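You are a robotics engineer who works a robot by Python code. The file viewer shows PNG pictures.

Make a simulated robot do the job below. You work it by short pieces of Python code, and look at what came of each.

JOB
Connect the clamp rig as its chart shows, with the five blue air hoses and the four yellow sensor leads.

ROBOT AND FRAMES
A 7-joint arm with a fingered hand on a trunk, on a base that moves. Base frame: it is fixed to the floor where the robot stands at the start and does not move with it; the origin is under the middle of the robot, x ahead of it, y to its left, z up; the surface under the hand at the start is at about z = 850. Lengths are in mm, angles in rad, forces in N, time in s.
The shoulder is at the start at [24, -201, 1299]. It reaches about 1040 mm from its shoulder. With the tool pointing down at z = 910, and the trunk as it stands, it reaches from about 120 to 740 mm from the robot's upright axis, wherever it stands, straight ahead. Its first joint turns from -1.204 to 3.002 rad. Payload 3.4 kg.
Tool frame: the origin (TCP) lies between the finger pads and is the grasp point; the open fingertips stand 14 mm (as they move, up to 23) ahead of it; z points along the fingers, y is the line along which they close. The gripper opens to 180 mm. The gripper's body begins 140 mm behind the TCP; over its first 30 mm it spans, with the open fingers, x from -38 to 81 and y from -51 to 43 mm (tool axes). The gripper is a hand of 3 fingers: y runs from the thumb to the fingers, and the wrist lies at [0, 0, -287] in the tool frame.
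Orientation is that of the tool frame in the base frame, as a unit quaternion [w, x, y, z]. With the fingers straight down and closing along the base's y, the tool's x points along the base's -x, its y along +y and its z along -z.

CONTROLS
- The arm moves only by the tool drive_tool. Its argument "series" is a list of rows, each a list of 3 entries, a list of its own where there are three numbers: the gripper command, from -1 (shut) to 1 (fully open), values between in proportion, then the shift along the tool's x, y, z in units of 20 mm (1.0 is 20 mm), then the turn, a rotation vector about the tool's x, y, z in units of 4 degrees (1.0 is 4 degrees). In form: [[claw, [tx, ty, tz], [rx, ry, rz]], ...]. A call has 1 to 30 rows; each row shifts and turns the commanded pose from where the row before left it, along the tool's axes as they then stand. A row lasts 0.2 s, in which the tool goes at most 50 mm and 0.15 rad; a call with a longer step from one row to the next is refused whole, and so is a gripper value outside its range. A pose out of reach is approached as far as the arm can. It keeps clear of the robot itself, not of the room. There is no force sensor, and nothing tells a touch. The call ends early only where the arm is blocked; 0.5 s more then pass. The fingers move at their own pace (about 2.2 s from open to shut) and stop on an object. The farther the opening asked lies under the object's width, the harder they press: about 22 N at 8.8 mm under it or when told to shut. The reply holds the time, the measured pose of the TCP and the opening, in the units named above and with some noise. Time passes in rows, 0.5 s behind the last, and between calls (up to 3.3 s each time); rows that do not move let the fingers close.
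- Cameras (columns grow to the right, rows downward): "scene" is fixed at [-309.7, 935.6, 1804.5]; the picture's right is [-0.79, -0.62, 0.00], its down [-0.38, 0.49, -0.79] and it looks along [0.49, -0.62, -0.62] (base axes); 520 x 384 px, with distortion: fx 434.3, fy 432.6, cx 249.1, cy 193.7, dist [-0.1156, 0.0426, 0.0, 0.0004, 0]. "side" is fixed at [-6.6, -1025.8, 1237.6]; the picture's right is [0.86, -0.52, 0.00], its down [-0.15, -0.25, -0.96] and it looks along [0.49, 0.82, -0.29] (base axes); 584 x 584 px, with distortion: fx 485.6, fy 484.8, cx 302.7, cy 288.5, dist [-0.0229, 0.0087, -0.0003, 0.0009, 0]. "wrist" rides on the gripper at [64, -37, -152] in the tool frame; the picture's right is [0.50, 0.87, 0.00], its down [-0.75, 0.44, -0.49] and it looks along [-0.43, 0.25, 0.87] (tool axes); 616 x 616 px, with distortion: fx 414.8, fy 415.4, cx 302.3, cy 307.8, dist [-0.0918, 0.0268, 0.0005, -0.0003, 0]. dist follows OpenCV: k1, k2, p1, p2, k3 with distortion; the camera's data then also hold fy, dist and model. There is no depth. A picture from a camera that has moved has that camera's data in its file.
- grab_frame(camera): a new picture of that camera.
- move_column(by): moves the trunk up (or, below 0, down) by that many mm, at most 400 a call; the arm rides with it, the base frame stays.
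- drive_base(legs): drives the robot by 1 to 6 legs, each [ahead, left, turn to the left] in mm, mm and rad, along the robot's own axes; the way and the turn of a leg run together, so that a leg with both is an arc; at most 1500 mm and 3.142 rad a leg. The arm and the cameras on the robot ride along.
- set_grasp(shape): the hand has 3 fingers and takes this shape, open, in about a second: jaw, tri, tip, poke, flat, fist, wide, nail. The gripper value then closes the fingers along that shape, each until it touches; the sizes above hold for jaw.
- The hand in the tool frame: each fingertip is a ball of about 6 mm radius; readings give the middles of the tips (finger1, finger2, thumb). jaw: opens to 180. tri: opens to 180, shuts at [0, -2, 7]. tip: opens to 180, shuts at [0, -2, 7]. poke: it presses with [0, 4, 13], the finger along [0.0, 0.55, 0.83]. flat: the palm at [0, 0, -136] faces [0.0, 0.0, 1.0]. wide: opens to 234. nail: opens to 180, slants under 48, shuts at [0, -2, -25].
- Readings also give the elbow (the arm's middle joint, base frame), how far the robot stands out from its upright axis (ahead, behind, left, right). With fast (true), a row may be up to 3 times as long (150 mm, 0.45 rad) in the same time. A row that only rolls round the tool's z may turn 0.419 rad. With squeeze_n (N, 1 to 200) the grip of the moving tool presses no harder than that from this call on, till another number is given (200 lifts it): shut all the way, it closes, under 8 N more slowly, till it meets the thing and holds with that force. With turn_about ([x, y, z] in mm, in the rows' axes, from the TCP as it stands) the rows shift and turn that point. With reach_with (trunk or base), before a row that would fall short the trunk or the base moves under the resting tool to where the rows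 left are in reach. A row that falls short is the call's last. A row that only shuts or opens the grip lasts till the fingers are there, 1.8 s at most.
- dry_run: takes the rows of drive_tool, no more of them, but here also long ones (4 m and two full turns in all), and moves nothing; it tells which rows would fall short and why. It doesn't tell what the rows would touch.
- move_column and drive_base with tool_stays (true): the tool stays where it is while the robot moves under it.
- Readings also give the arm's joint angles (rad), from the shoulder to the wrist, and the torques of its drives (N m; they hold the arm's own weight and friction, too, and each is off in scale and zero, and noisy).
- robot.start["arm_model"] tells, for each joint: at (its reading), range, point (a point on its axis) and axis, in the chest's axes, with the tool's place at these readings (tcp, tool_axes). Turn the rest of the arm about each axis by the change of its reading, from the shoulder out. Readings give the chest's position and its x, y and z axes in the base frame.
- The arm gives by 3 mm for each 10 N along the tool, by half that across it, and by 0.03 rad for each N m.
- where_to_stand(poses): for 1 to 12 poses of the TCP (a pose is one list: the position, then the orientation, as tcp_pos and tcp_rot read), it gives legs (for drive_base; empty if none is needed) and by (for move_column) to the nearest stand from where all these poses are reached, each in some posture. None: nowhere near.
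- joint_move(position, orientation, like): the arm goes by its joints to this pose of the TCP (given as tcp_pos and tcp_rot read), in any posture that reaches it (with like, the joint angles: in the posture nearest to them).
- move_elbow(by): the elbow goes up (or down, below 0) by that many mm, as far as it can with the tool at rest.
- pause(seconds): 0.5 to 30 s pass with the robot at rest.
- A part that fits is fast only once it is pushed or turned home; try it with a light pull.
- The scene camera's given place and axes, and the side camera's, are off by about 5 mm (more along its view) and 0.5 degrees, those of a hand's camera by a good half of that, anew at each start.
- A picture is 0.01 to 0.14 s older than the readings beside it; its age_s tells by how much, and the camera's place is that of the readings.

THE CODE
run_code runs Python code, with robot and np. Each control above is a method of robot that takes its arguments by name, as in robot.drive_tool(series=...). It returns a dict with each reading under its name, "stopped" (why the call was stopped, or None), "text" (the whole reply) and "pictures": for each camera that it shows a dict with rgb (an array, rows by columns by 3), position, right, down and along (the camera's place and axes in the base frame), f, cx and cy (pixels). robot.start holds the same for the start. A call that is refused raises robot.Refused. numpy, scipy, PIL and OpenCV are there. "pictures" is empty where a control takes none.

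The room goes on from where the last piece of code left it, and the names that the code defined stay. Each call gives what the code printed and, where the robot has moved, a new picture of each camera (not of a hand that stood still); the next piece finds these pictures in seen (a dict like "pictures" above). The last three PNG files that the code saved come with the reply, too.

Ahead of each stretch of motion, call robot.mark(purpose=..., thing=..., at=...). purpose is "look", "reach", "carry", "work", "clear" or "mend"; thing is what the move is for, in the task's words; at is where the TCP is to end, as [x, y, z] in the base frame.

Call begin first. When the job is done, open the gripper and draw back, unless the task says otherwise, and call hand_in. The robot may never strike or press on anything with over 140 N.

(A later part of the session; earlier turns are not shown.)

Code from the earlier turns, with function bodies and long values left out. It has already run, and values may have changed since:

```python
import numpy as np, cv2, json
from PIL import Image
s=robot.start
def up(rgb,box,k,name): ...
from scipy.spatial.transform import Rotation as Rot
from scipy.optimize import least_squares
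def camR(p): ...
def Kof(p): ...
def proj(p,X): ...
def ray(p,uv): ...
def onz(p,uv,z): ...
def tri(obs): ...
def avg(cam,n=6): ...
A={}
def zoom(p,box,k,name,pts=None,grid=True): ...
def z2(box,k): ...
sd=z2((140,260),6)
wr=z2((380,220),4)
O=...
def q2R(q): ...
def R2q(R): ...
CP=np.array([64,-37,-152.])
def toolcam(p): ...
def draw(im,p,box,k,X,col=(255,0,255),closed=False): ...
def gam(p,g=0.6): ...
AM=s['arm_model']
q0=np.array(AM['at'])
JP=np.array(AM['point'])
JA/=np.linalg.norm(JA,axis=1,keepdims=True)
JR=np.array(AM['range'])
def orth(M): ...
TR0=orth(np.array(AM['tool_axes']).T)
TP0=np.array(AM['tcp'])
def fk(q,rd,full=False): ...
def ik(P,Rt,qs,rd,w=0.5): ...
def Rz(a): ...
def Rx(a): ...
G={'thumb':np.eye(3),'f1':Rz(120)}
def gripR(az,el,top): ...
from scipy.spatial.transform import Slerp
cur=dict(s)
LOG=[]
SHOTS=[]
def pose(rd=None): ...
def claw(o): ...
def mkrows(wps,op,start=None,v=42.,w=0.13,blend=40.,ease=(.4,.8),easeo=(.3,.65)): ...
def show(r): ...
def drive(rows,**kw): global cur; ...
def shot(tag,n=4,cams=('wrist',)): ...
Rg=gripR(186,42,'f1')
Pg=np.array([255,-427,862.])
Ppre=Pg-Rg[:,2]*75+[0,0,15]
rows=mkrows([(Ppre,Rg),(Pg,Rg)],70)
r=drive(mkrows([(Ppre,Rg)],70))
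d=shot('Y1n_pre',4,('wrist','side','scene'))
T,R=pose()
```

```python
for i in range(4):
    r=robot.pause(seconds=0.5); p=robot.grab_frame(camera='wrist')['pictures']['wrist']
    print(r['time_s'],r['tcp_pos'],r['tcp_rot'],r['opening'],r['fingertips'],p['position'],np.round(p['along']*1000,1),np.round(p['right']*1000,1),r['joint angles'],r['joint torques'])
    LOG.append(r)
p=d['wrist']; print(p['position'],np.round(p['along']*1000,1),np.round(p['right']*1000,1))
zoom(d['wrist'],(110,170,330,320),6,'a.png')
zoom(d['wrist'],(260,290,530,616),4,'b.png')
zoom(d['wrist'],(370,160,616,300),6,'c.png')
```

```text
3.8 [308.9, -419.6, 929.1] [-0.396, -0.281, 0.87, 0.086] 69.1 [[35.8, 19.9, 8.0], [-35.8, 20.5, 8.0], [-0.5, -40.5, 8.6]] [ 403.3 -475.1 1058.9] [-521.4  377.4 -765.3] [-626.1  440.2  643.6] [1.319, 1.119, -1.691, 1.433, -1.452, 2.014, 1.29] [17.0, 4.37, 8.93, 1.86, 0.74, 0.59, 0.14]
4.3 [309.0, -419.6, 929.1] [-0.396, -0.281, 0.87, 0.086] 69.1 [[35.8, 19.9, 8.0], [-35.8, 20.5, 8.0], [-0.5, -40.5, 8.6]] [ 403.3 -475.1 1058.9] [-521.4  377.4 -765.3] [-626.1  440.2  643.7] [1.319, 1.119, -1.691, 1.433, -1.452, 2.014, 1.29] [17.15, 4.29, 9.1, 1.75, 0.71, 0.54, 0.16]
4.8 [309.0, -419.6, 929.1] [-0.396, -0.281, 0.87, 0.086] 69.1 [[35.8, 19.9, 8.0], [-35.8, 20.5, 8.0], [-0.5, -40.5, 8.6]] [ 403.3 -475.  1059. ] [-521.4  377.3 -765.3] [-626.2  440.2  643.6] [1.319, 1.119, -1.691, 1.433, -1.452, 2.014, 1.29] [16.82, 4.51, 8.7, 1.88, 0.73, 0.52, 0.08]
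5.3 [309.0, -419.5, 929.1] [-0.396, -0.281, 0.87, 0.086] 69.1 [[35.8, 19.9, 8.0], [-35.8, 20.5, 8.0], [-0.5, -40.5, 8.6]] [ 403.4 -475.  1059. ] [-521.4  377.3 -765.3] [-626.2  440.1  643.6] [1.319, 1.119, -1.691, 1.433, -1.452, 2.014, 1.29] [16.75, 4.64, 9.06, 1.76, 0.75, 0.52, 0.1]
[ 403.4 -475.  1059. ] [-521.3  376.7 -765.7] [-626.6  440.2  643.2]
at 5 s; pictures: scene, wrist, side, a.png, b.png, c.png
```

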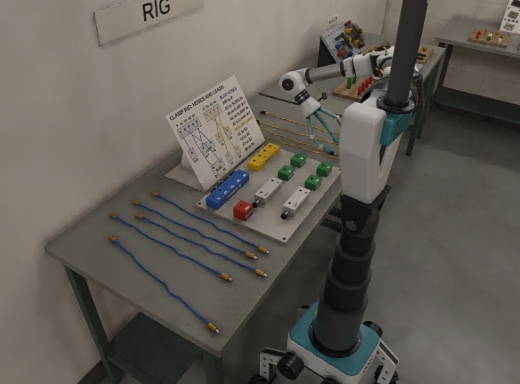

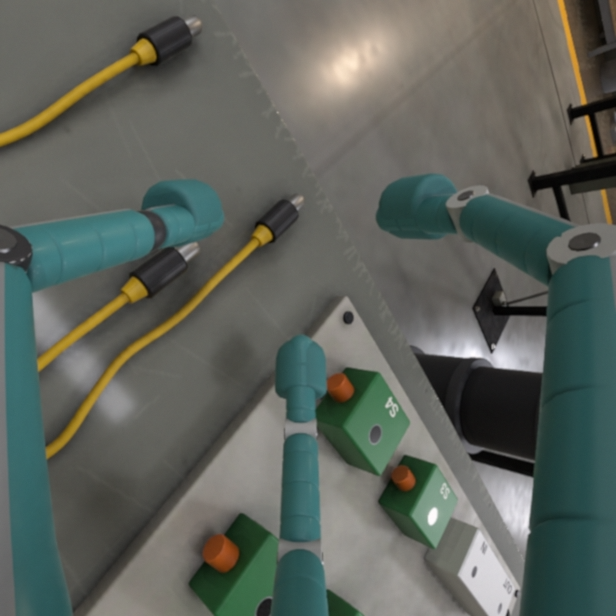

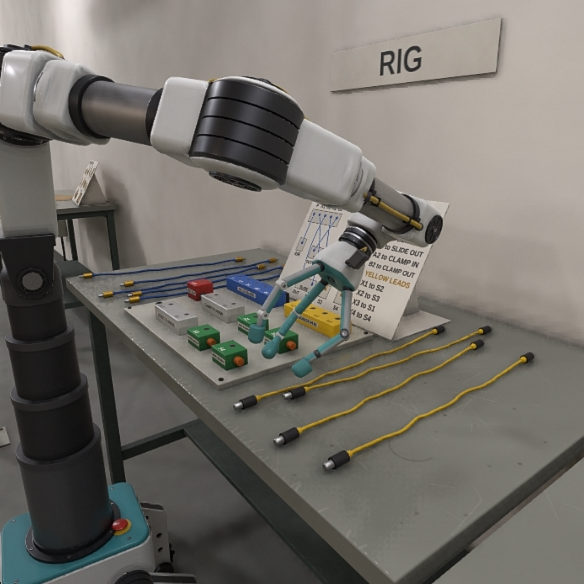

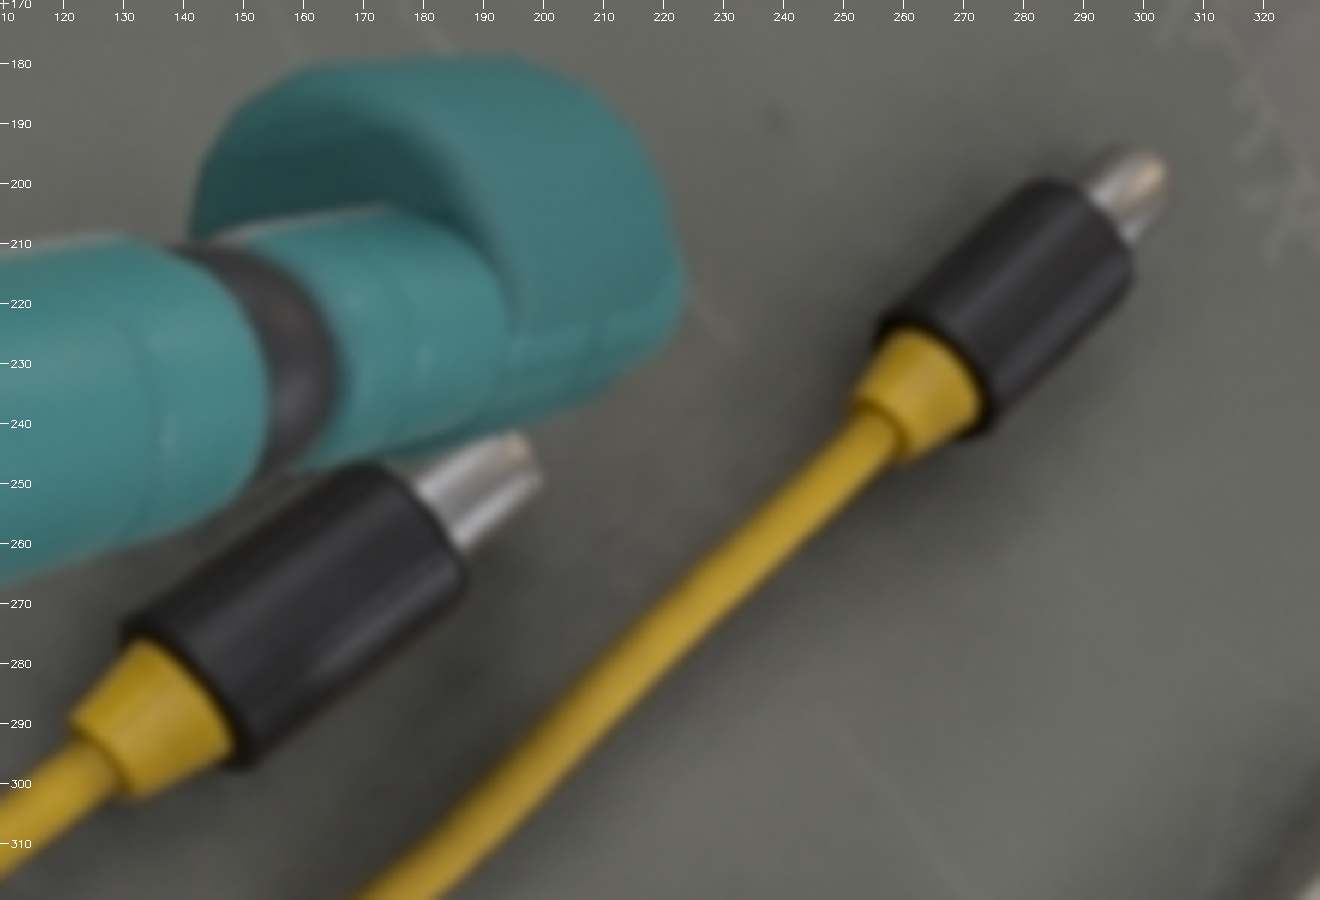

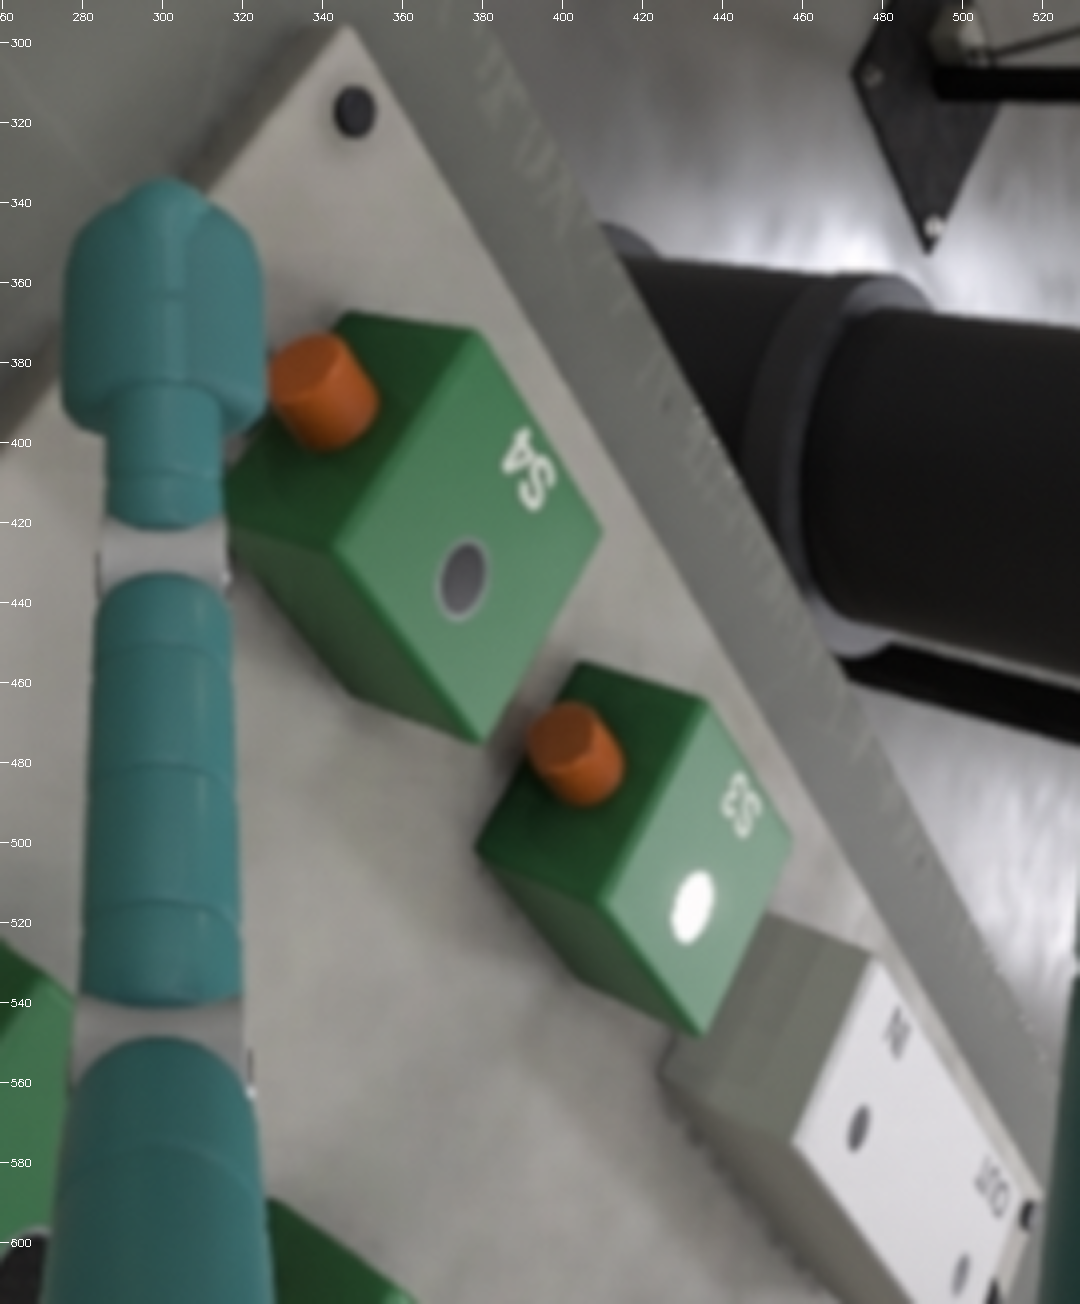

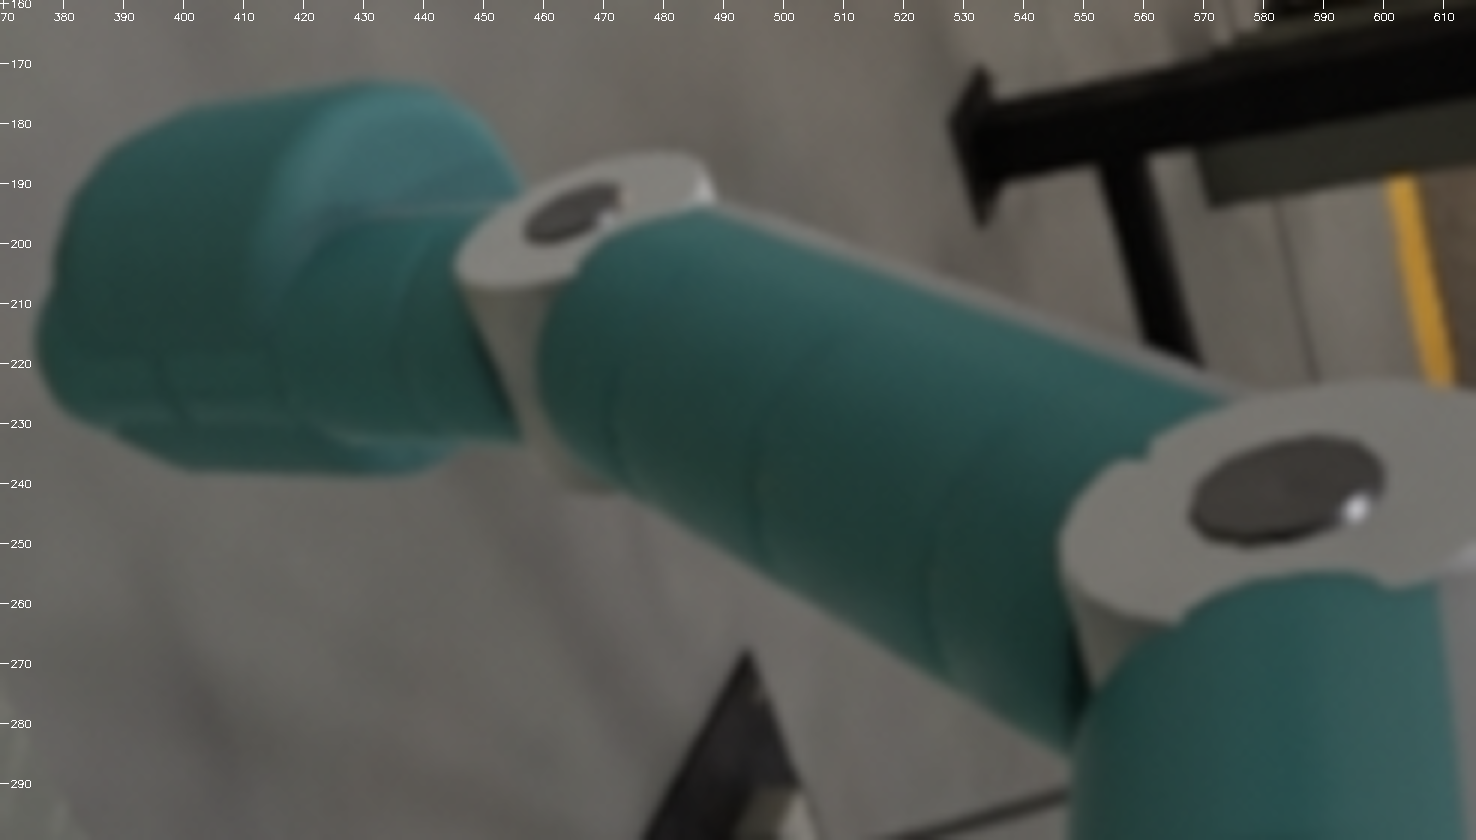

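```python
cur=LOG[-1]; cur=dict(cur)
# nominal mount
c30,s30=np.cos(np.pi/6),.5
T,R=pose(); CRn=R.T@camR(p); print(np.round(CRn.T,4),R.T@(p['position']-T))
tl=np.arcsin(-CRn[2,1]); print(np.degrees(tl))
CRn=np.array([[.5,c30,0],[-c30*np.cos(tl),.5*np.cos(tl),-np.sin(tl)],[-c30*np.sin(tl),.5*np.sin(tl),np.cos(tl)]]).T
CPn=np.array([64.2,-37.1,-152.6])
def adj(p,x):
    q=dict(p); Rc=camR(p); q['position']=p['position']+Rc@x[:3]
    q['right'],q['down'],q['along']=(Rc@Rot.from_rotvec(np.radians(x[3:6])).as_matrix()).T; return q
def tcam(x):
    q=dict(A['wrist']); q['position']=CPn; q['right'],q['down'],q['along']=CRn.T; return adj(q,x)
OBS=[]  # (point, shot, cam, uv, sigma)
for k,o in O.items():
    for c,uv in o.items():
        if k=='scFL' and c=='side': continue
        if k=='scFL': continue
        OBS.append((k,0,c,uv,0.3 if not k.startswith('sc') else .6))
zb=z2((260,290),4); za=z2((110,170),6); zc=z2((370,160),6); w5=z2((230,90),5); s4_=z2((220,310),4)
for k,q,sg in [('S4',(463,579),.3),('S3',(693,906),.3),('SIN',(858,1128),.4),('SOUT',(961,1273),.5),('scFR',(354,111),.6),('cFR',(347,22),1),('a1',(477,328),1),('a2',(336,549),1),('a3',(479,745),1),('a4',(605,531),1)]: OBS.append((k,1,'wrist',zb(*q),sg))
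for k,q in [('cFR',(652,35)),('a1',(742,277)),('a2',(622,421)),('a3',(780,493))]: OBS.append((k,0,'wrist',wr(*q),1))
for k,q in [('cFR',(470,750)),('a1',(521,540)),('a2',(643,507)),('a3',(556,481)),('a4',(430,513))]: OBS.append((k,0,'side',sd(*q),.7))
# centres of the plug bodies
for k,q in [('Y1c',w5(1203,599)),('Y2c',w5(880,916)),('Y3c',w5(657,322))]: OBS.append((k,0,'wrist',q,.7))
for k,q in [('Y1c',za(1003,308)),('Y2c',za(293,616)),('Y3c',np.array([165.5,40.5]))]: OBS.append((k,1,'wrist',q,1))
for k,q in [('Y1c',s4_(113,369)),('Y2c',s4_(309,331)),('Y3c',s4_(279,501))]: OBS.append((k,0,'side',q,.5))
BALL=[(1,1,zb(*q)) for q in[(165,177),(135,188),(196,188)]]+[(1,0,zc(*q)) for q in[(36,335),(45,300),(45,385),(70,417)]]+[(1,2,za(*q)) for q in[(687,290),(683,260),(680,330),(660,355)]]
zz=z2((265,400),5); BALL+=[(0,1,zz(*q)) for q in[(178,108),(150,117),(207,120)]]
ZG=[['X1','X2','X3','X4'],['S1','S2','S3','S4'],['CIN','COUT','SIN','SOUT'],['P','A1','B1','A2','B2'],['Y1c','Y2c','Y3c'],['scFR','scBR']]
CAL={'wrist':np.zeros(6),'side':np.zeros(6),'scene':np.zeros(6)}; PT={}
def BA(verbose=True,sp=(0.4,0.05),s0=(1.5,.15)):
    names=sorted({o[0] for o in OBS}); names=[n for n in names if sum(o[0]==n for o in OBS)>1]; ob=[o for o in OBS if o[0] in names]
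    sh=sorted({o[1] for o in ob if o[2]=='wrist'})
    for n in names:
        if n not in PT: PT[n]=tri([(adj(SHOTS[o[1]][o[2]],CAL[o[2]]),o[3]) for o in ob if o[0]==n])[0]
    grp={}
    for o in ob: grp.setdefault((o[1] if o[2]=='wrist' else 0,o[2]),[]).append(o)
    x0=np.r_[CAL['wrist'],CAL['side'],CAL['scene'],np.zeros(6*len(sh)),np.concatenate([PT[n] for n in names])]; ni={n:i for i,n in enumerate(names)}
    def f(x,det=False):
        cal=dict(wrist=x[:6],side=x[6:12],scene=x[12:18]); X=x[18+6*len(sh):].reshape(-1,3); out=[]; dd=[]
        for (i,c),os_ in grp.items():
            pp=adj(SHOTS[i][c],cal[c])
            if c=='wrist':
                e=x[18+6*sh.index(i):][:6]; pp=adj(pp,e); a=s0 if i==0 else sp; out.append(e/np.r_[[a[0]]*3,[a[1]]*3])
            e=proj(pp,X[[ni[o[0]] for o in os_]])-np.array([o[3] for o in os_]); out.append((e/np.array([o[4] for o in os_])[:,None]).ravel())
            if det: dd.append((i,c,[(o[0],np.round(q,1).tolist()) for o,q in zip(os_,e) if np.abs(q).max()>2*o[4]],np.sqrt((e**2).mean())))
        tc=tcam(cal['wrist']); D=ray(tc,np.array([b[2] for b in BALL])); C=np.array([SHOTS[b[0]]['rd']['fingertips'][b[1]] for b in BALL])-tc['position']
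        eb=np.linalg.norm(np.cross(D,C),axis=1)-5.9; out.append(eb/.4)
        out+= [cal['wrist']/[3,3,3,.4,.4,.4],cal['side']/[5,5,8,.5,.5,.5],cal['scene']/[5,5,8,.5,.5,.5]]
        for g in ZG:
            z=np.array([X[ni[n],2] for n in g if n in ni])
            if len(z)>1: out.append((z-z.mean())/.1)
        if det: return dd,eb
        return np.concatenate(out)
    o=least_squares(f,x0,loss='soft_l1',f_scale=2); x=o.x
    CAL.update(wrist=x[:6],side=x[6:12],scene=x[12:18]); X=x[18+6*len(sh):].reshape(-1,3)
    for n in names: PT[n]=X[ni[n]]
    BA.dev={i:x[18+6*k:][:6] for k,i in enumerate(sh)}
    if verbose:
        sdv=np.sqrt(np.diag(np.linalg.inv(o.jac.T@o.jac))); print('cost',o.cost,len(o.fun)-len(x))
        for k,c in enumerate(('wrist','side','scene')): print(c,CAL[c],'+-',sdv[6*k:6*k+6])
        dd,eb=f(x,True); print('ball',eb)
        for q in dd: print(q[0],q[1],'rms %.2f'%q[3],q[2],BA.dev.get(q[0]) if q[1]=='wrist' else '')
        for n in names: print(n,PT[n],end='; ')
        print()
BA()
```

```text
[[ 0.5   0.87 -0.  ]
 [-0.76  0.43 -0.49]
 [-0.42  0.25  0.87]] [  64.25  -37.29 -152.8 ]
29.406393506800132
cost 30.9084567586242 100
wrist [0.98 3.5  6.05 0.01 0.01 0.02] +- [0.68 0.68 0.59 0.19 0.21 0.16]
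side [-4.2   3.39 -0.05 -0.07  0.12  0.11] +- [2.64 2.29 3.37 0.14 0.19 0.15]
scene [ 5.37  0.66 -4.01  0.07  0.36 -0.06] +- [5.05 4.33 7.02 0.15 0.18 0.21]
ball [ 0.34 -0.1   0.49 -0.32 -0.45  0.09  0.47 -0.29 -0.21 -0.14 -0.18  0.11 -0.08 -0.16]
0 scene rms 0.10 [] 
0 side rms 0.77 [('a1', [-0.1, 4.0]), ('a2', [0.5, 3.7])] 
0 wrist rms 0.39 [] [ 0.1   0.11  0.61  0.09 -0.    0.05]
1 wrist rms 0.39 [] [ 0.    0.01 -0.06 -0.    0.   -0.  ]
A2 [493.79 -13.86 897.37]; AIR [372.26  89.64 903.26]; B2 [498.2  -52.92 897.38]; CIN [376.89 -91.72 896.69]; COUT [368.28 -11.96 896.69]; P [481.4  105.66 897.36]; S1 [ 386.33 -181.12  892.61]; S2 [ 397.1  -280.62  892.61]; S3 [ 276.94 -193.33  892.61]; S4 [ 287.92 -292.72  892.61]; SIN [ 267.57 -104.05  896.68]; SOUT [258.72 -24.52 896.7 ]; X1 [ 509.32 -157.57  892.91]; X2 [ 513.48 -197.64  892.91]; X3 [ 517.92 -237.18  892.91]; X4 [ 522.31 -276.91  892.91]; Y1c [ 254.14 -425.98  858.18]; Y2c [ 331.88 -439.29  858.18]; Y3c [ 264.21 -533.81  858.2 ]; a1 [ 264.15 -323.02  894.38]; a2 [ 304.98 -317.62  893.62]; a3 [ 299.2  -266.32  891.2 ]; a4 [ 257.29 -271.31  892.08]; cFR [ 233.14 -358.54  861.21]; scBR [ 568.55 -310.86  863.84]; scFR [ 242.74 -347.09  863.84];
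at 5 s; pictures: none, as the robot has not moved
```

```python
OBS=[o for o in OBS if not(o[0] in('a1','a2') and o[2]=='side')]; BA(False); print(CAL)
def cam(d,c='wrist'): return adj(d[c],CAL[c])
def toolpose(d):
    "tool pose from the camera data of a shot (finer digits than the quaternion)"
    Rt=camR(d['wrist'])@CRn.T; return d['wrist']['position']-Rt@CPn,Rt
tc=tcam(CAL['wrist']); print('cam in tool',tc['position'])
def onplane(p,uv,n,c):
    dd=ray(p,uv)[0]; return p['position']+dd*(c-n@p['position'])/(n@dd)
u1=np.array([c30,.5,0]); t1=np.array([.5,-c30,0])
for nm,uv,off in [('DIP69',zc(573,214),6.5),('PIP69',zc(1286,490),8.),('DIP180',z2((496,90),5)(866-500,304),6.5)]:
    X=onplane(tc,uv,t1,off); print(nm,X@u1,X[2])
# soft silhouette fitter
from scipy.spatial import ConvexHull
TH=np.linspace(0,2*np.pi,28,endpoint=False)
DIM={'Y':dict(R=7.5,L=24.,rp=4.,lp=12.,rb0=6.,rb1=4.,lb=8.)}
def circ(o,t,sx,r):
    a=np.cross(t,[.3,.5,.81]); a/=np.linalg.norm(a); b=np.cross(t,a)
    return o+t*sx+r*(np.outer(np.cos(TH),a)+np.outer(np.sin(TH),b))
def sdhull(uv,px):
    E=ConvexHull(uv).equations; return (px@E[:,:2].T+E[:,2]).max(1)
def parts(p,o,t,D):
    return [proj(p,np.r_[circ(o,t,0,D['rp']),circ(o,t,D['lp']-1,D['rp']),circ(o,t,D['lp'],D['rp']-1)]),proj(p,np.r_[circ(o,t,0,D['R']),circ(o,t,-D['L'],D['R'])]),
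            proj(p,np.r_[circ(o,t,-D['L'],D['rb0']),circ(o,t,-D['L']-D['lb'],D['rb1'])])]
def overlay(p,box,k,plugs=(),name=None,pts=None,socks=(),g=1):
    im=zoom(gam(p,g) if g!=1 else p,box,k,None,pts); b=np.array(box[:2])
    def pl(uv,col): cv2.polylines(im,[np.round(((uv-b+.5)*k-.5)*16).astype(np.int32)],True,col,1,cv2.LINE_AA,4)
    for o,t,D in plugs:
        for uv,col in zip(parts(p,o,t,D),[(255,0,255),(255,60,60),(0,255,255)]): pl(uv[ConvexHull(uv).vertices],col)
    for X in socks: pl(proj(p,circ(np.array(X),np.array([0,0,1.]),0,5.5)),(255,255,0))
    if name: Image.fromarray(im).save(name)
    return im
def boxat(p,X,h,w=None):
    w=w or h; u=np.round(proj(p,X)[0]).astype(int); H,W=p['rgb'].shape[:2]
    x0=int(np.clip(u[0]-w,0,W-2*w)); y0=int(np.clip(u[1]-h,0,H-2*h)); return (x0,y0,x0+2*w,y0+2*h)
def hdir(az): return np.array([np.cos(np.radians(az)),np.sin(np.radians(az)),0])
p1=cam(SHOTS[1]); p0=cam(SHOTS[0])
for q in [za(1003,308),za(920,400),za(1130,190),za(1150,400),za(1000,420),za(300,150),za(800,540)]: print(p1['rgb'][int(q[1]),int(q[0])])
t=hdir(186); o=PT['Y1c']+12*t
Image.fromarray(np.hstack([overlay(pp,boxat(pp,PT['Y1c'],40),8,[(o,t,DIM['Y'])]) for pp in (p0,p1)])).save('a.png')
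```

```text
{'wrist': array([ 0.86,  3.35,  6.09, -0.04,  0.05,  0.02]), 'side': array([-3.74,  2.72,  0.34, -0.09,  0.08,  0.13]), 'scene': array([ 4.88,  0.83, -4.34,  0.07,  0.37, -0.08])}
cam in tool [  59.51  -33.4  -148.94]
DIP69 62.65662471281172 -23.210201265258505
PIP69 69.05997262346092 -75.12995941925479
DIP180 92.56177513289055 -28.859124417441095
[57 56 58]
[181 148  61]
[148 141 133]
[100 100  95]
[43 41 38]
[39 72 73]
[168 139  58]
at 5 s; pictures: a.png
```

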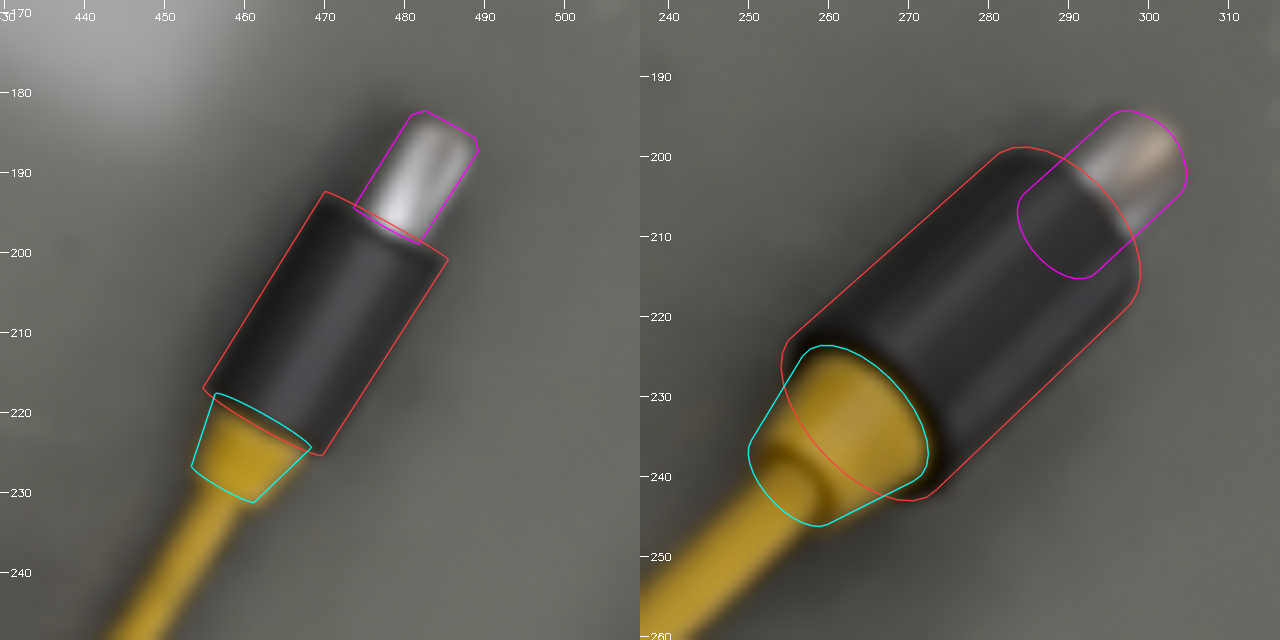

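```python
from scipy.ndimage import map_coordinates, gaussian_filter, binary_dilation
def tealmask(rgb):
    f=gaussian_filter(rgb.astype(float),(.8,.8,0)); r_,g_,b_=f[...,0],f[...,1],f[...,2]
    return binary_dilation((g_>r_*1.25+3)&(b_>r_*1.15+2)&(b_>g_*.82)&(b_<g_*1.2),iterations=2)
def frame(t):
    a=np.cross(t,[.3,.5,.81]); a/=np.linalg.norm(a); return a,np.cross(t,a)
def samples(p,o,t,D,step=1.3):
    "outline points of the plug: (s,r,phi) and picture normals"
    a,b=frame(t); th=np.linspace(0,2*np.pi,72,endpoint=False); out=[]
    rings=[[(0,D['rp']),(D['lp']-1,D['rp']),(D['lp'],D['rp']-1)],[(-.4,D['R']),(0,D['R']-.4),(-D['L']+.4,D['R']),(-D['L'],D['R']-.4)],[(-D['L'],D['rb0']),(-D['L']-D['lb'],D['rb1'])]]
    Ls=[np.concatenate([np.c_[sx+0*th,r*np.cos(th),r*np.sin(th)] for sx,r in rg]) for rg in rings]; M=np.stack([t,a,b]); UV=[proj(p,o+L@M) for L in Ls]
    back=(p['position']-(o-D['L']*t))@t<0; front=(p['position']-o)@t>0
    for i,(L,uv) in enumerate(zip(Ls,UV)):
        v=ConvexHull(uv).vertices; Q=np.r_[L[v],L[v[:1]]]; U=np.r_[uv[v],uv[v[:1]]]; S=np.r_[0,np.cumsum(np.linalg.norm(np.diff(U,axis=0),axis=1))]
        x=np.arange(0,S[-1],step); j=np.clip(np.searchsorted(S,x,'right')-1,0,len(v)-1); fr=((x-S[j])/(S[j+1]-S[j]))[:,None]
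        q=Q[j]*(1-fr)+Q[j+1]*fr; u=U[j]*(1-fr)+U[j+1]*fr; e=U[j+1]-U[j]; n=np.c_[e[:,1],-e[:,0]]; n/=np.linalg.norm(n,axis=1,keepdims=True)
        keep=np.ones(len(x),bool)
        if i==0 and not front: keep&=sdhull(UV[1],u)>1.
        if i==1:
            if back: keep&=(sdhull(UV[2],u)>1.5)
            if front: keep&=sdhull(UV[0],u)>1.
        if i==2:
            keep&=q[:,0]>-D['L']-D['lb']+.8
            if not back: keep&=sdhull(UV[1],u)>1.
        out.append((q[keep]@M,u[keep],n[keep],np.full(keep.sum(),i)))
    return [np.concatenate(z) for z in zip(*out)]
def prep(p):
    if '_f' not in p:
        p['_f']=gaussian_filter((p['rgb']/255.)**.6*255,(.6,.6,0)); p['_t']=tealmask(p['rgb'])
    return p
def profile(p,u,n,offs):
    P=u[:,None,:]+n[:,None,:]*offs[None,:,None]
    return np.stack([map_coordinates(p['_f'][...,c],[P[...,1],P[...,0]],order=1,mode='nearest') for c in range(3)],-1)
def edges(p,o,t,D,rng):
    q,u,n,k=samples(p,o,t,D); H,W=p['_t'].shape
    ok=(u[:,0]>2)&(u[:,0]<W-3)&(u[:,1]>2)&(u[:,1]<H-3); q,u,n,k=q[ok],u[ok],n[ok],k[ok]
    ok=~p['_t'][np.round(u[:,1]).astype(int),np.round(u[:,0]).astype(int)]; q,u,n,k=q[ok],u[ok],n[ok],k[ok]
    offs=np.arange(-rng-.5,rng+.51,.25); pr=profile(p,u,n,offs); g=np.linalg.norm(pr[:,4:]-pr[:,:-4],axis=2); oo=offs[2:-2]
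    j=np.argmax(g*np.exp(-.5*(oo/(rng*1.1))**2),1); gm=g[np.arange(len(j)),j]
    wgt=np.clip(g-.6*gm[:,None],0,None)*(np.abs(oo[None]-oo[j][:,None])<1.3); e=(wgt*oo).sum(1)/(wgt.sum(1)+1e-9)
    w=np.clip(gm/18,0,1)*(j>0)*(j<len(oo)-1)
    return q,u+n*e[:,None],n,w,k
def fitplug(views,par,x0,D,prior=None,rngs=(4,3,2,2,1.5,1.5),verbose=True):
    "par(x)->(o,t) for all views, or a list of such"
    x=np.array(x0,float); [prep(p) for p in views]
    for rng in rngs:
        o0,t0=par(x); E=[edges(p,o0,t0,D,rng) for p in views]
        def f(y):
            o,t=par(y); ax=np.cross(t0,t); Rm=Rot.from_rotvec(ax).as_matrix()
            r=[((proj(p,o+q@Rm.T)-u)*n).sum(1)*w/1.0 for p,(q,u,n,w,k) in zip(views,E)]
            return np.concatenate(r+([prior(y)] if prior else []))
        r=least_squares(f,x,loss='cauchy',f_scale=.6 if rng<2.5 else 1.5,diff_step=None,x_scale=1.); x=r.x
    if verbose: print('fit',x,'n',[int(e[3].sum()) for e in E],'med',np.median(np.abs(r.fun)).round(2),'sd',np.sqrt(np.diag(np.linalg.pinv(r.jac.T@r.jac))))
    return x
ZT=850.5
flat=lambda x:(np.array([x[0],x[1],x[2]]),hdir(x[3]))
for R_ in (7,7.25,7.5):
  for L_ in (23,24):
    DD=dict(DIM['Y'],R=R_,L=L_); print(R_,L_,end=' '); x=fitplug([p0,p1],flat,[*o,186],DD)
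o1,t1_=flat(x)
Image.fromarray(np.hstack([overlay(pp,boxat(pp,PT['Y1c'],40),8,[(o1,t1_,DD)]) for pp in (p0,p1)])).save('a.png')
```

```text
7 23 fit [ 243.09 -427.28  859.38  186.69] n [107, 133] med 0.67 sd [0.21 0.23 0.33 0.61]
7 24 fit [ 242.49 -426.92  858.74  186.16] n [109, 135] med 0.56 sd [0.19 0.23 0.29 0.67]
7.25 23 fit [ 243.1  -427.37  859.15  186.83] n [108, 134] med 0.51 sd [0.2  0.19 0.31 0.5 ]
7.25 24 fit [ 242.5  -427.14  858.61  186.43] n [109, 138] med 0.45 sd [0.2  0.19 0.29 0.51]
7.5 23 fit [ 243.07 -427.31  858.87  186.9 ] n [108, 136] med 0.29 sd [0.19 0.15 0.29 0.45]
7.5 24 fit [ 242.45 -427.17  858.41  186.63] n [110, 140] med 0.27 sd [0.19 0.14 0.27 0.45]
at 5 s; pictures: a.png
```

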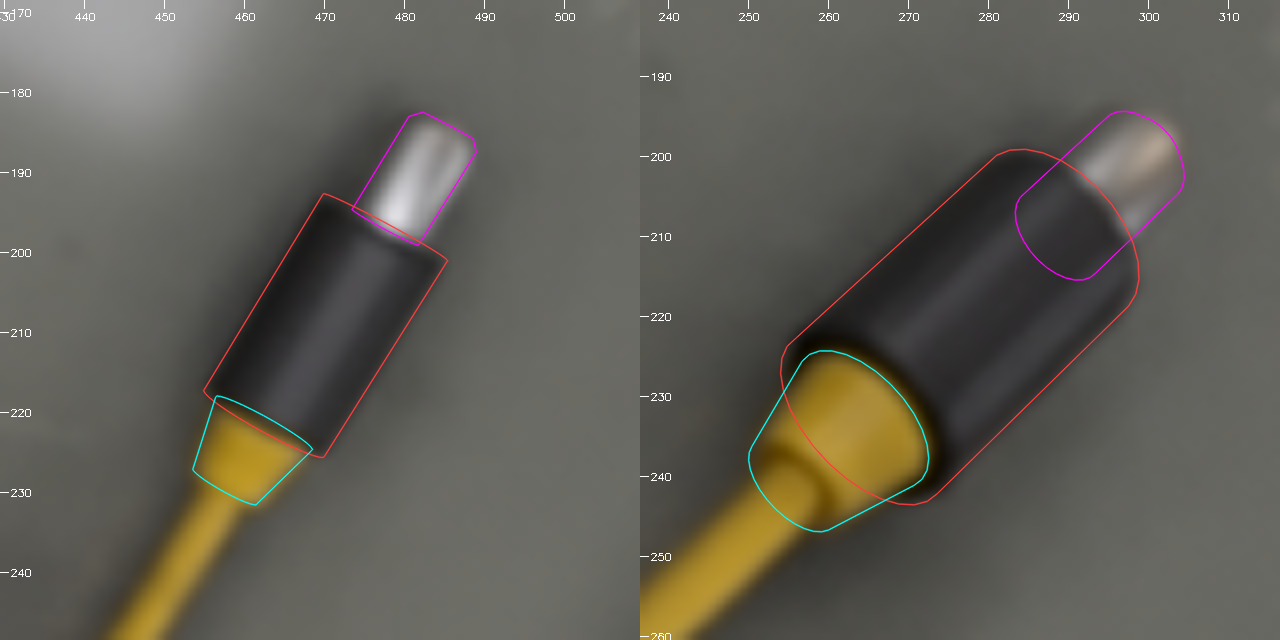

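```python
ZT=850.7
def pose(rd=None):
    "measured tool pose; the turn from the finer camera data"
    if rd is not None: return np.array(rd['tcp_pos'],float),q2R(rd['tcp_rot'])
    pw=robot.grab_frame(camera='wrist')['pictures']['wrist']; Rt=camR(pw)@CRn.T; Rq=q2R(cur['tcp_rot'])
    if Rot.from_matrix(Rt@Rq.T).magnitude()>0.004: print('NOTE turn mismatch',Rot.from_matrix(Rt@Rq.T).magnitude()); Rt=Rq
    return np.array(cur['tcp_pos'],float),Rt
def grasp_pose(o,az,el,top,sp=18.,h=6.7):
    Rt=gripR(az,el,top); Rgf=Rt@G[top]; pin=np.r_[(o-sp*hdir(az))[:2],ZT+h]
    return pin-Rgf@[0,7.8,7.7],Rt
def tipsW(rd=None):
    T,R=pose(rd); return T+np.array((rd or cur)['fingertips'])@R.T
Pg,Rg=grasp_pose(o1,186.6,42,'f1'); print(Pg)
Pa=Pg+[0,0,1.2]
rows=mkrows([(Pa+[0,0,18]-8*hdir(186.6),Rg),(Pa,Rg)],28,v=[20,10],blend=10,easeo=(.3,.6))
print(len(rows),robot.dry_run(series=rows)['text'])
r=drive(rows); print('aim',Pa,tipsW())
d=shot('Y1n_down',4,('wrist','side'))
overlay(cam(d),(150,150,450,450),4,[(o1,t1_,DIM['Y'])],'a.png',pts=proj(cam(d),tipsW()))
overlay(cam(d,'side'),(205,340,305,430),12,[(o1,t1_,DIM['Y'])],'b.png',pts=proj(cam(d,'side'),tipsW()))
```

```text
[ 260.83 -425.04  868.35]
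7 every row is in reach
fingertips at the last pose, as now bent (base frame): [[227.0, -430.0, 896.0], [264.0, -389.0, 850.0], [273.0, -460.0, 850.0]]
t 7.1 stopped None tcp [260.6, -425.7, 870.1] [-0.398, -0.288, 0.867, 0.084] open 28.2 tips [[16.9, 9.6, 6.6], [-17.3, 10.1, 6.8], [0.4, -19.9, 7.4]]
   q [1.292, 1.166, -1.831, 1.508, -1.463, 1.848, 1.286] tq [14.93, 5.28, 7.93, 2.39, 0.61, 0.43, 0.16] elbow [190.9, -543.9, 1238.7] chest [6.2, -8.9, 1297.4]
aim [ 260.83 -425.04  869.55] [[ 242.82 -427.96  880.11]
 [ 260.16 -408.19  858.24]
 [ 263.56 -442.86  857.94]]
at 7 s; pictures: scene, wrist, side, a.png, b.png
```

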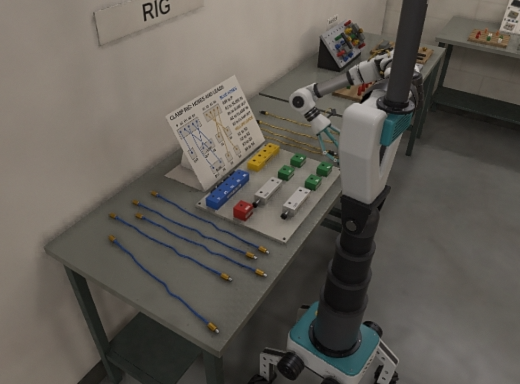

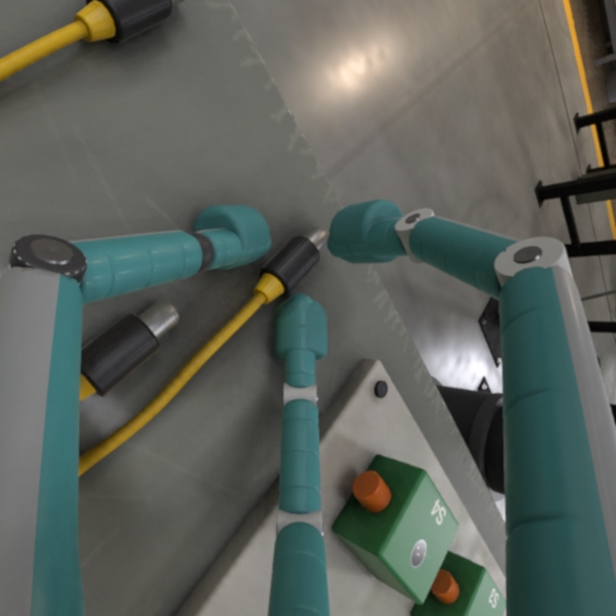

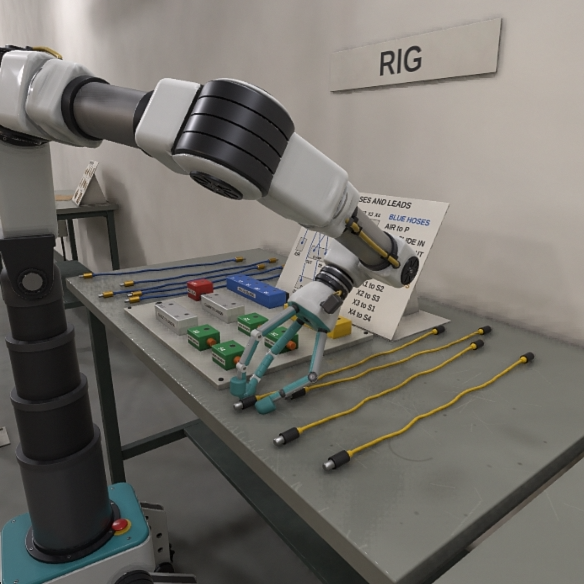

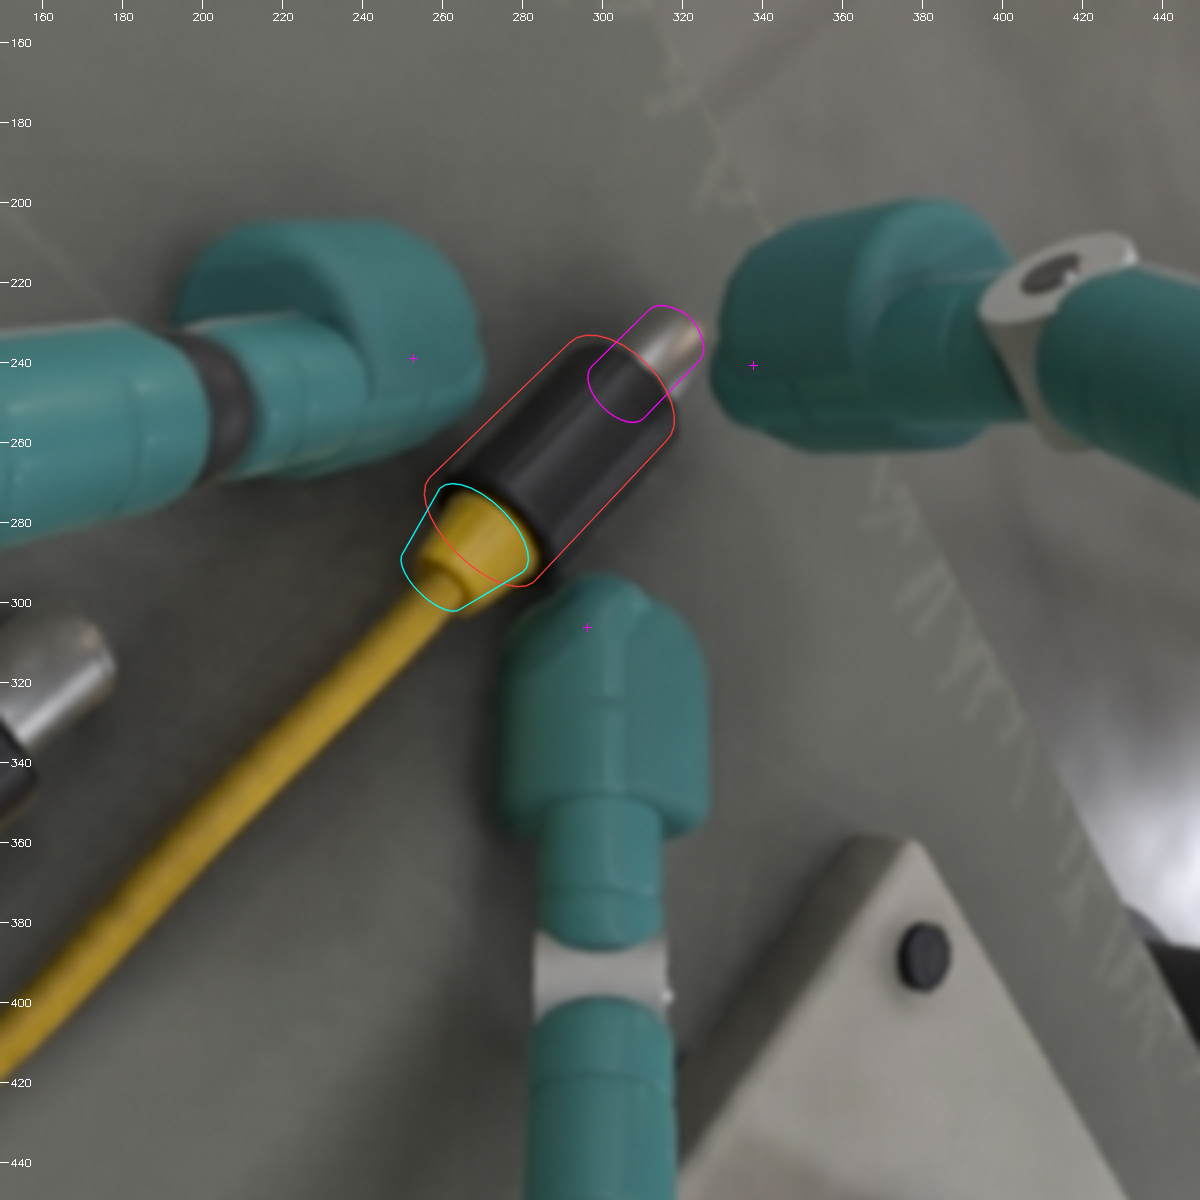

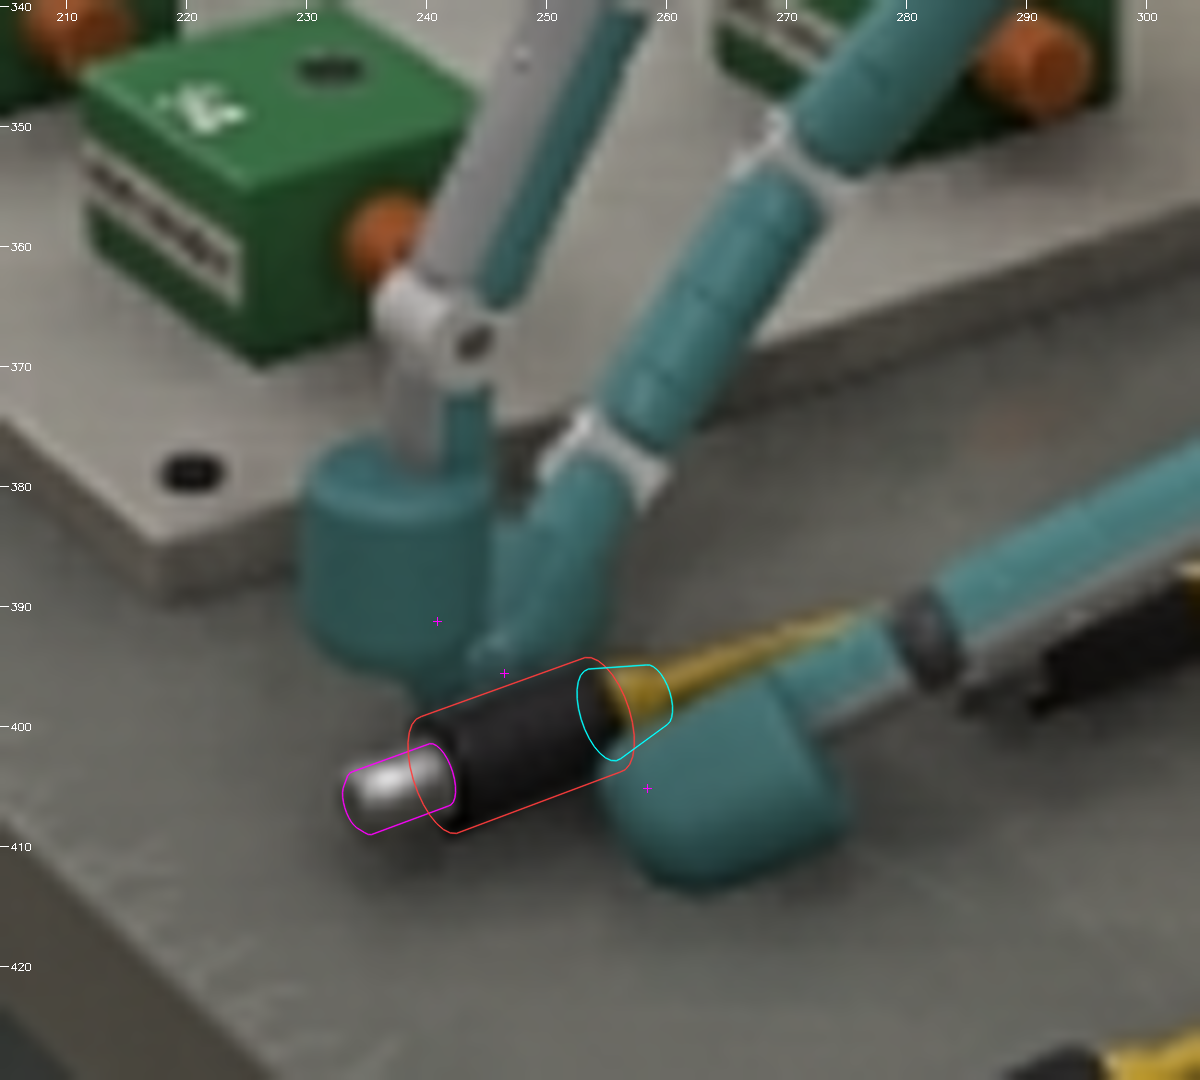

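```python
for dd in SHOTS:
    Tc,Rc_=toolpose(dd); T,R=pose(dd['rd']); print(dd['tag'],'cam-tcp',Tc-T,'in tool',R.T@(Tc-T),np.degrees(Rot.from_matrix(R.T@Rc_).as_rotvec()),'fk-tcp',fk(dd['rd']['joint angles'],dd['rd'])[0]-T)
p2=cam(d); x=fitplug([p2],lambda x:flat([x[0],x[1],858.3,x[2]]),[o1[0],o1[1],186.6],DIM['Y'])
Tc,Rc_=toolpose(d); o2,t2=flat([x[0],x[1],858.3,x[2]]); Rgf=Rc_@G['f1']
print('plug shoulder in g',Rgf.T@(o2-Tc),Rgf.T@t2,'s=18',Rgf.T@(o2-18*t2-Tc)); print('tips in g',np.array(cur['fingertips'])@G['f1'])
tc=tcam(CAL['wrist']); tc['rgb']=d['wrist']['rgb']
def balls(im,p,box,k,C):
    for c in C:
        v=c-p['position']; v/=np.linalg.norm(v); draw(im,p,np.array(box),k,circ(c,v,0,5.9),(255,255,0),True)
box=(220,190,390,350); im=overlay(p2,box,7,[(o2,t2,DIM['Y'])]); balls(im,tc,box,7,np.array(cur['fingertips'])); Image.fromarray(im).save('a.png')
```

```text
start cam-tcp [-0.7   0.33  2.06] in tool [ 0.7   0.33 -2.06] [-0.2  -0.    0.11] fk-tcp [-2.66  5.63  6.02]
Y1n_pre cam-tcp [0.01 0.09 0.18] in tool [ 0.06  0.14 -0.14] [-0.1   0.06  0.13] fk-tcp [-1.98  6.33  2.81]
Y1n_down cam-tcp [-0.81  1.61  0.72] in tool [-0.03  1.94 -0.02] [ 0.05 -0.05 -0.04] fk-tcp [-0.88  4.43  2.99]
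fit [ 241.71 -425.98  187.16] n [171] med 0.25 sd [0.09 0.1  0.37]
plug shoulder in g [ 0.18 -2.88 21.88] [-0.01 -0.67  0.74] s=18 [0.33 9.18 8.52]
tips in g [[ -0.14 -19.44   6.6 ]
 [ 17.4    9.93   6.8 ]
 [-17.43   9.6    7.4 ]]
at 7 s; pictures: a.png
```

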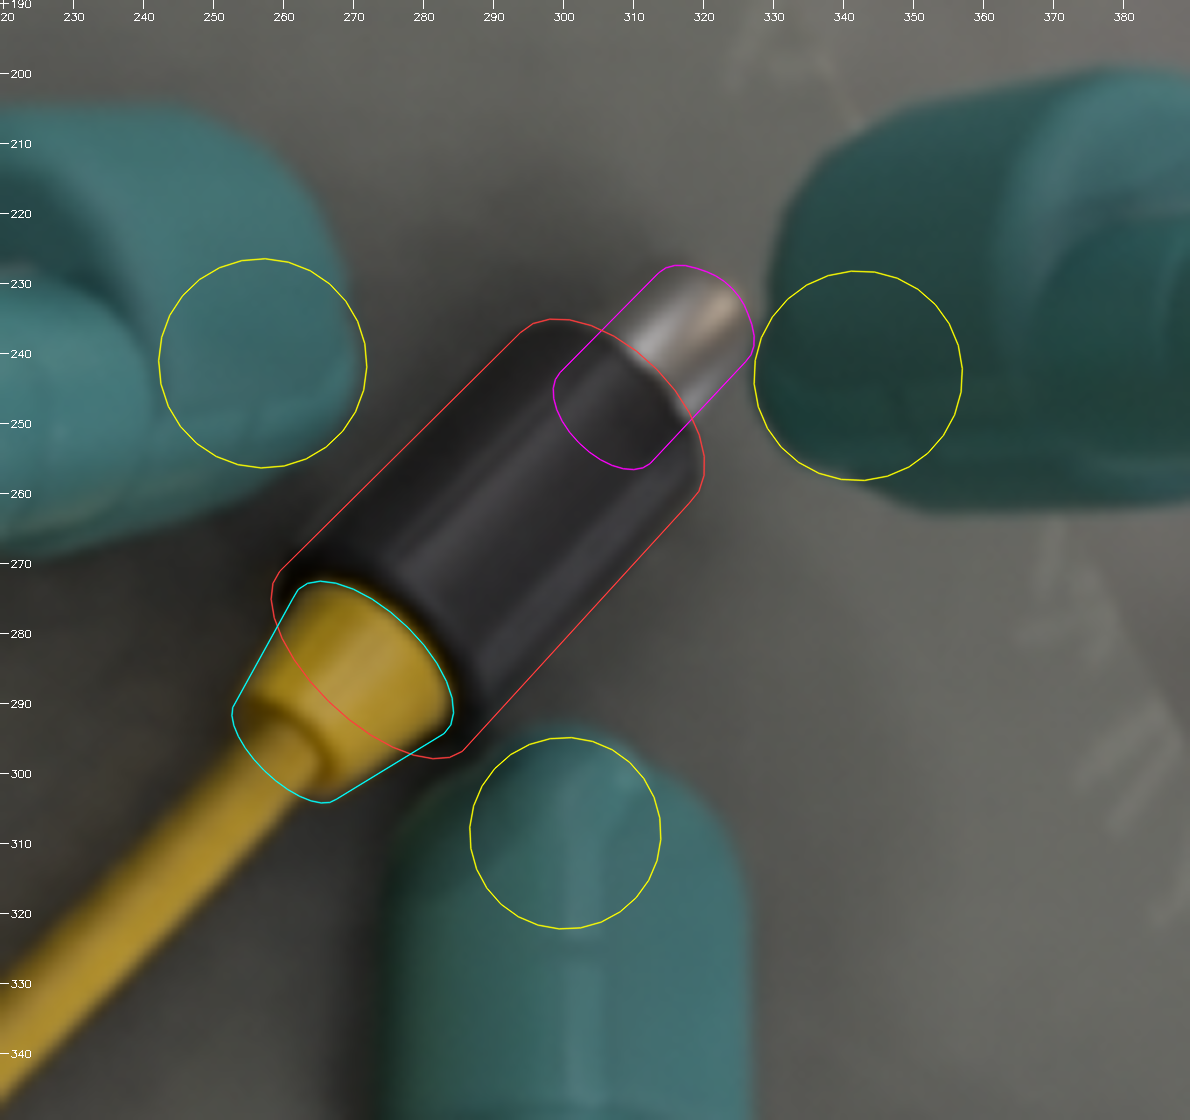

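```python
def step(dW,o,R=None):
    R=pose()[1] if R is None else R
    return [claw(o) if o>0 else -1.,(R.T@np.array(dW,float)/20).tolist(),[0,0,0]]
def hold(o,n=1): return [[claw(o) if o>0 else -1.,[0,0,0],[0,0,0]]]*n
r=drive([step([-0.6,0,-2.2],28)]+hold(0,2))
print(tipsW(),np.array(cur['fingertips'])@G['f1'])
d=shot('Y1n_closed',4,('wrist','side'))
p3=cam(d); tc['rgb']=d['wrist']['rgb']
box=(220,190,390,350); im=overlay(p3,box,7,[(o2,t2,DIM['Y'])]); balls(im,tc,box,7,np.array(cur['fingertips'])); Image.fromarray(im).save('a.png')
overlay(cam(d,'side'),(205,340,305,430),10,[(o1,t1_,DIM['Y'])],'b.png',pts=proj(cam(d,'side'),tipsW()))
print(toolpose(d)[0]-pose()[0])
```

```text
t 8.6 stopped None tcp [259.8, -426.0, 868.5] [-0.399, -0.288, 0.867, 0.084] open 12.1 tips [[7.2, 4.1, 6.8], [-12.8, 8.2, 6.7], [0.5, -12.1, 7.2]]
   q [1.286, 1.164, -1.833, 1.506, -1.464, 1.847, 1.285] tq [15.46, 4.51, 8.08, 1.46, 0.52, -0.28, 0.08] elbow [192.6, -543.9, 1237.1] chest [5.9, -8.7, 1297.4]
[[ 249.28 -427.28  870.1 ]
 [ 257.93 -412.59  858.87]
 [ 259.47 -436.81  859.47]] [[ -0.05  -8.29   6.8 ]
 [ 13.5    6.99   6.7 ]
 [-10.73   5.62   7.2 ]]
[-0.75  1.42  1.31]
at 9 s; pictures: scene, wrist, side, a.png, b.png
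```

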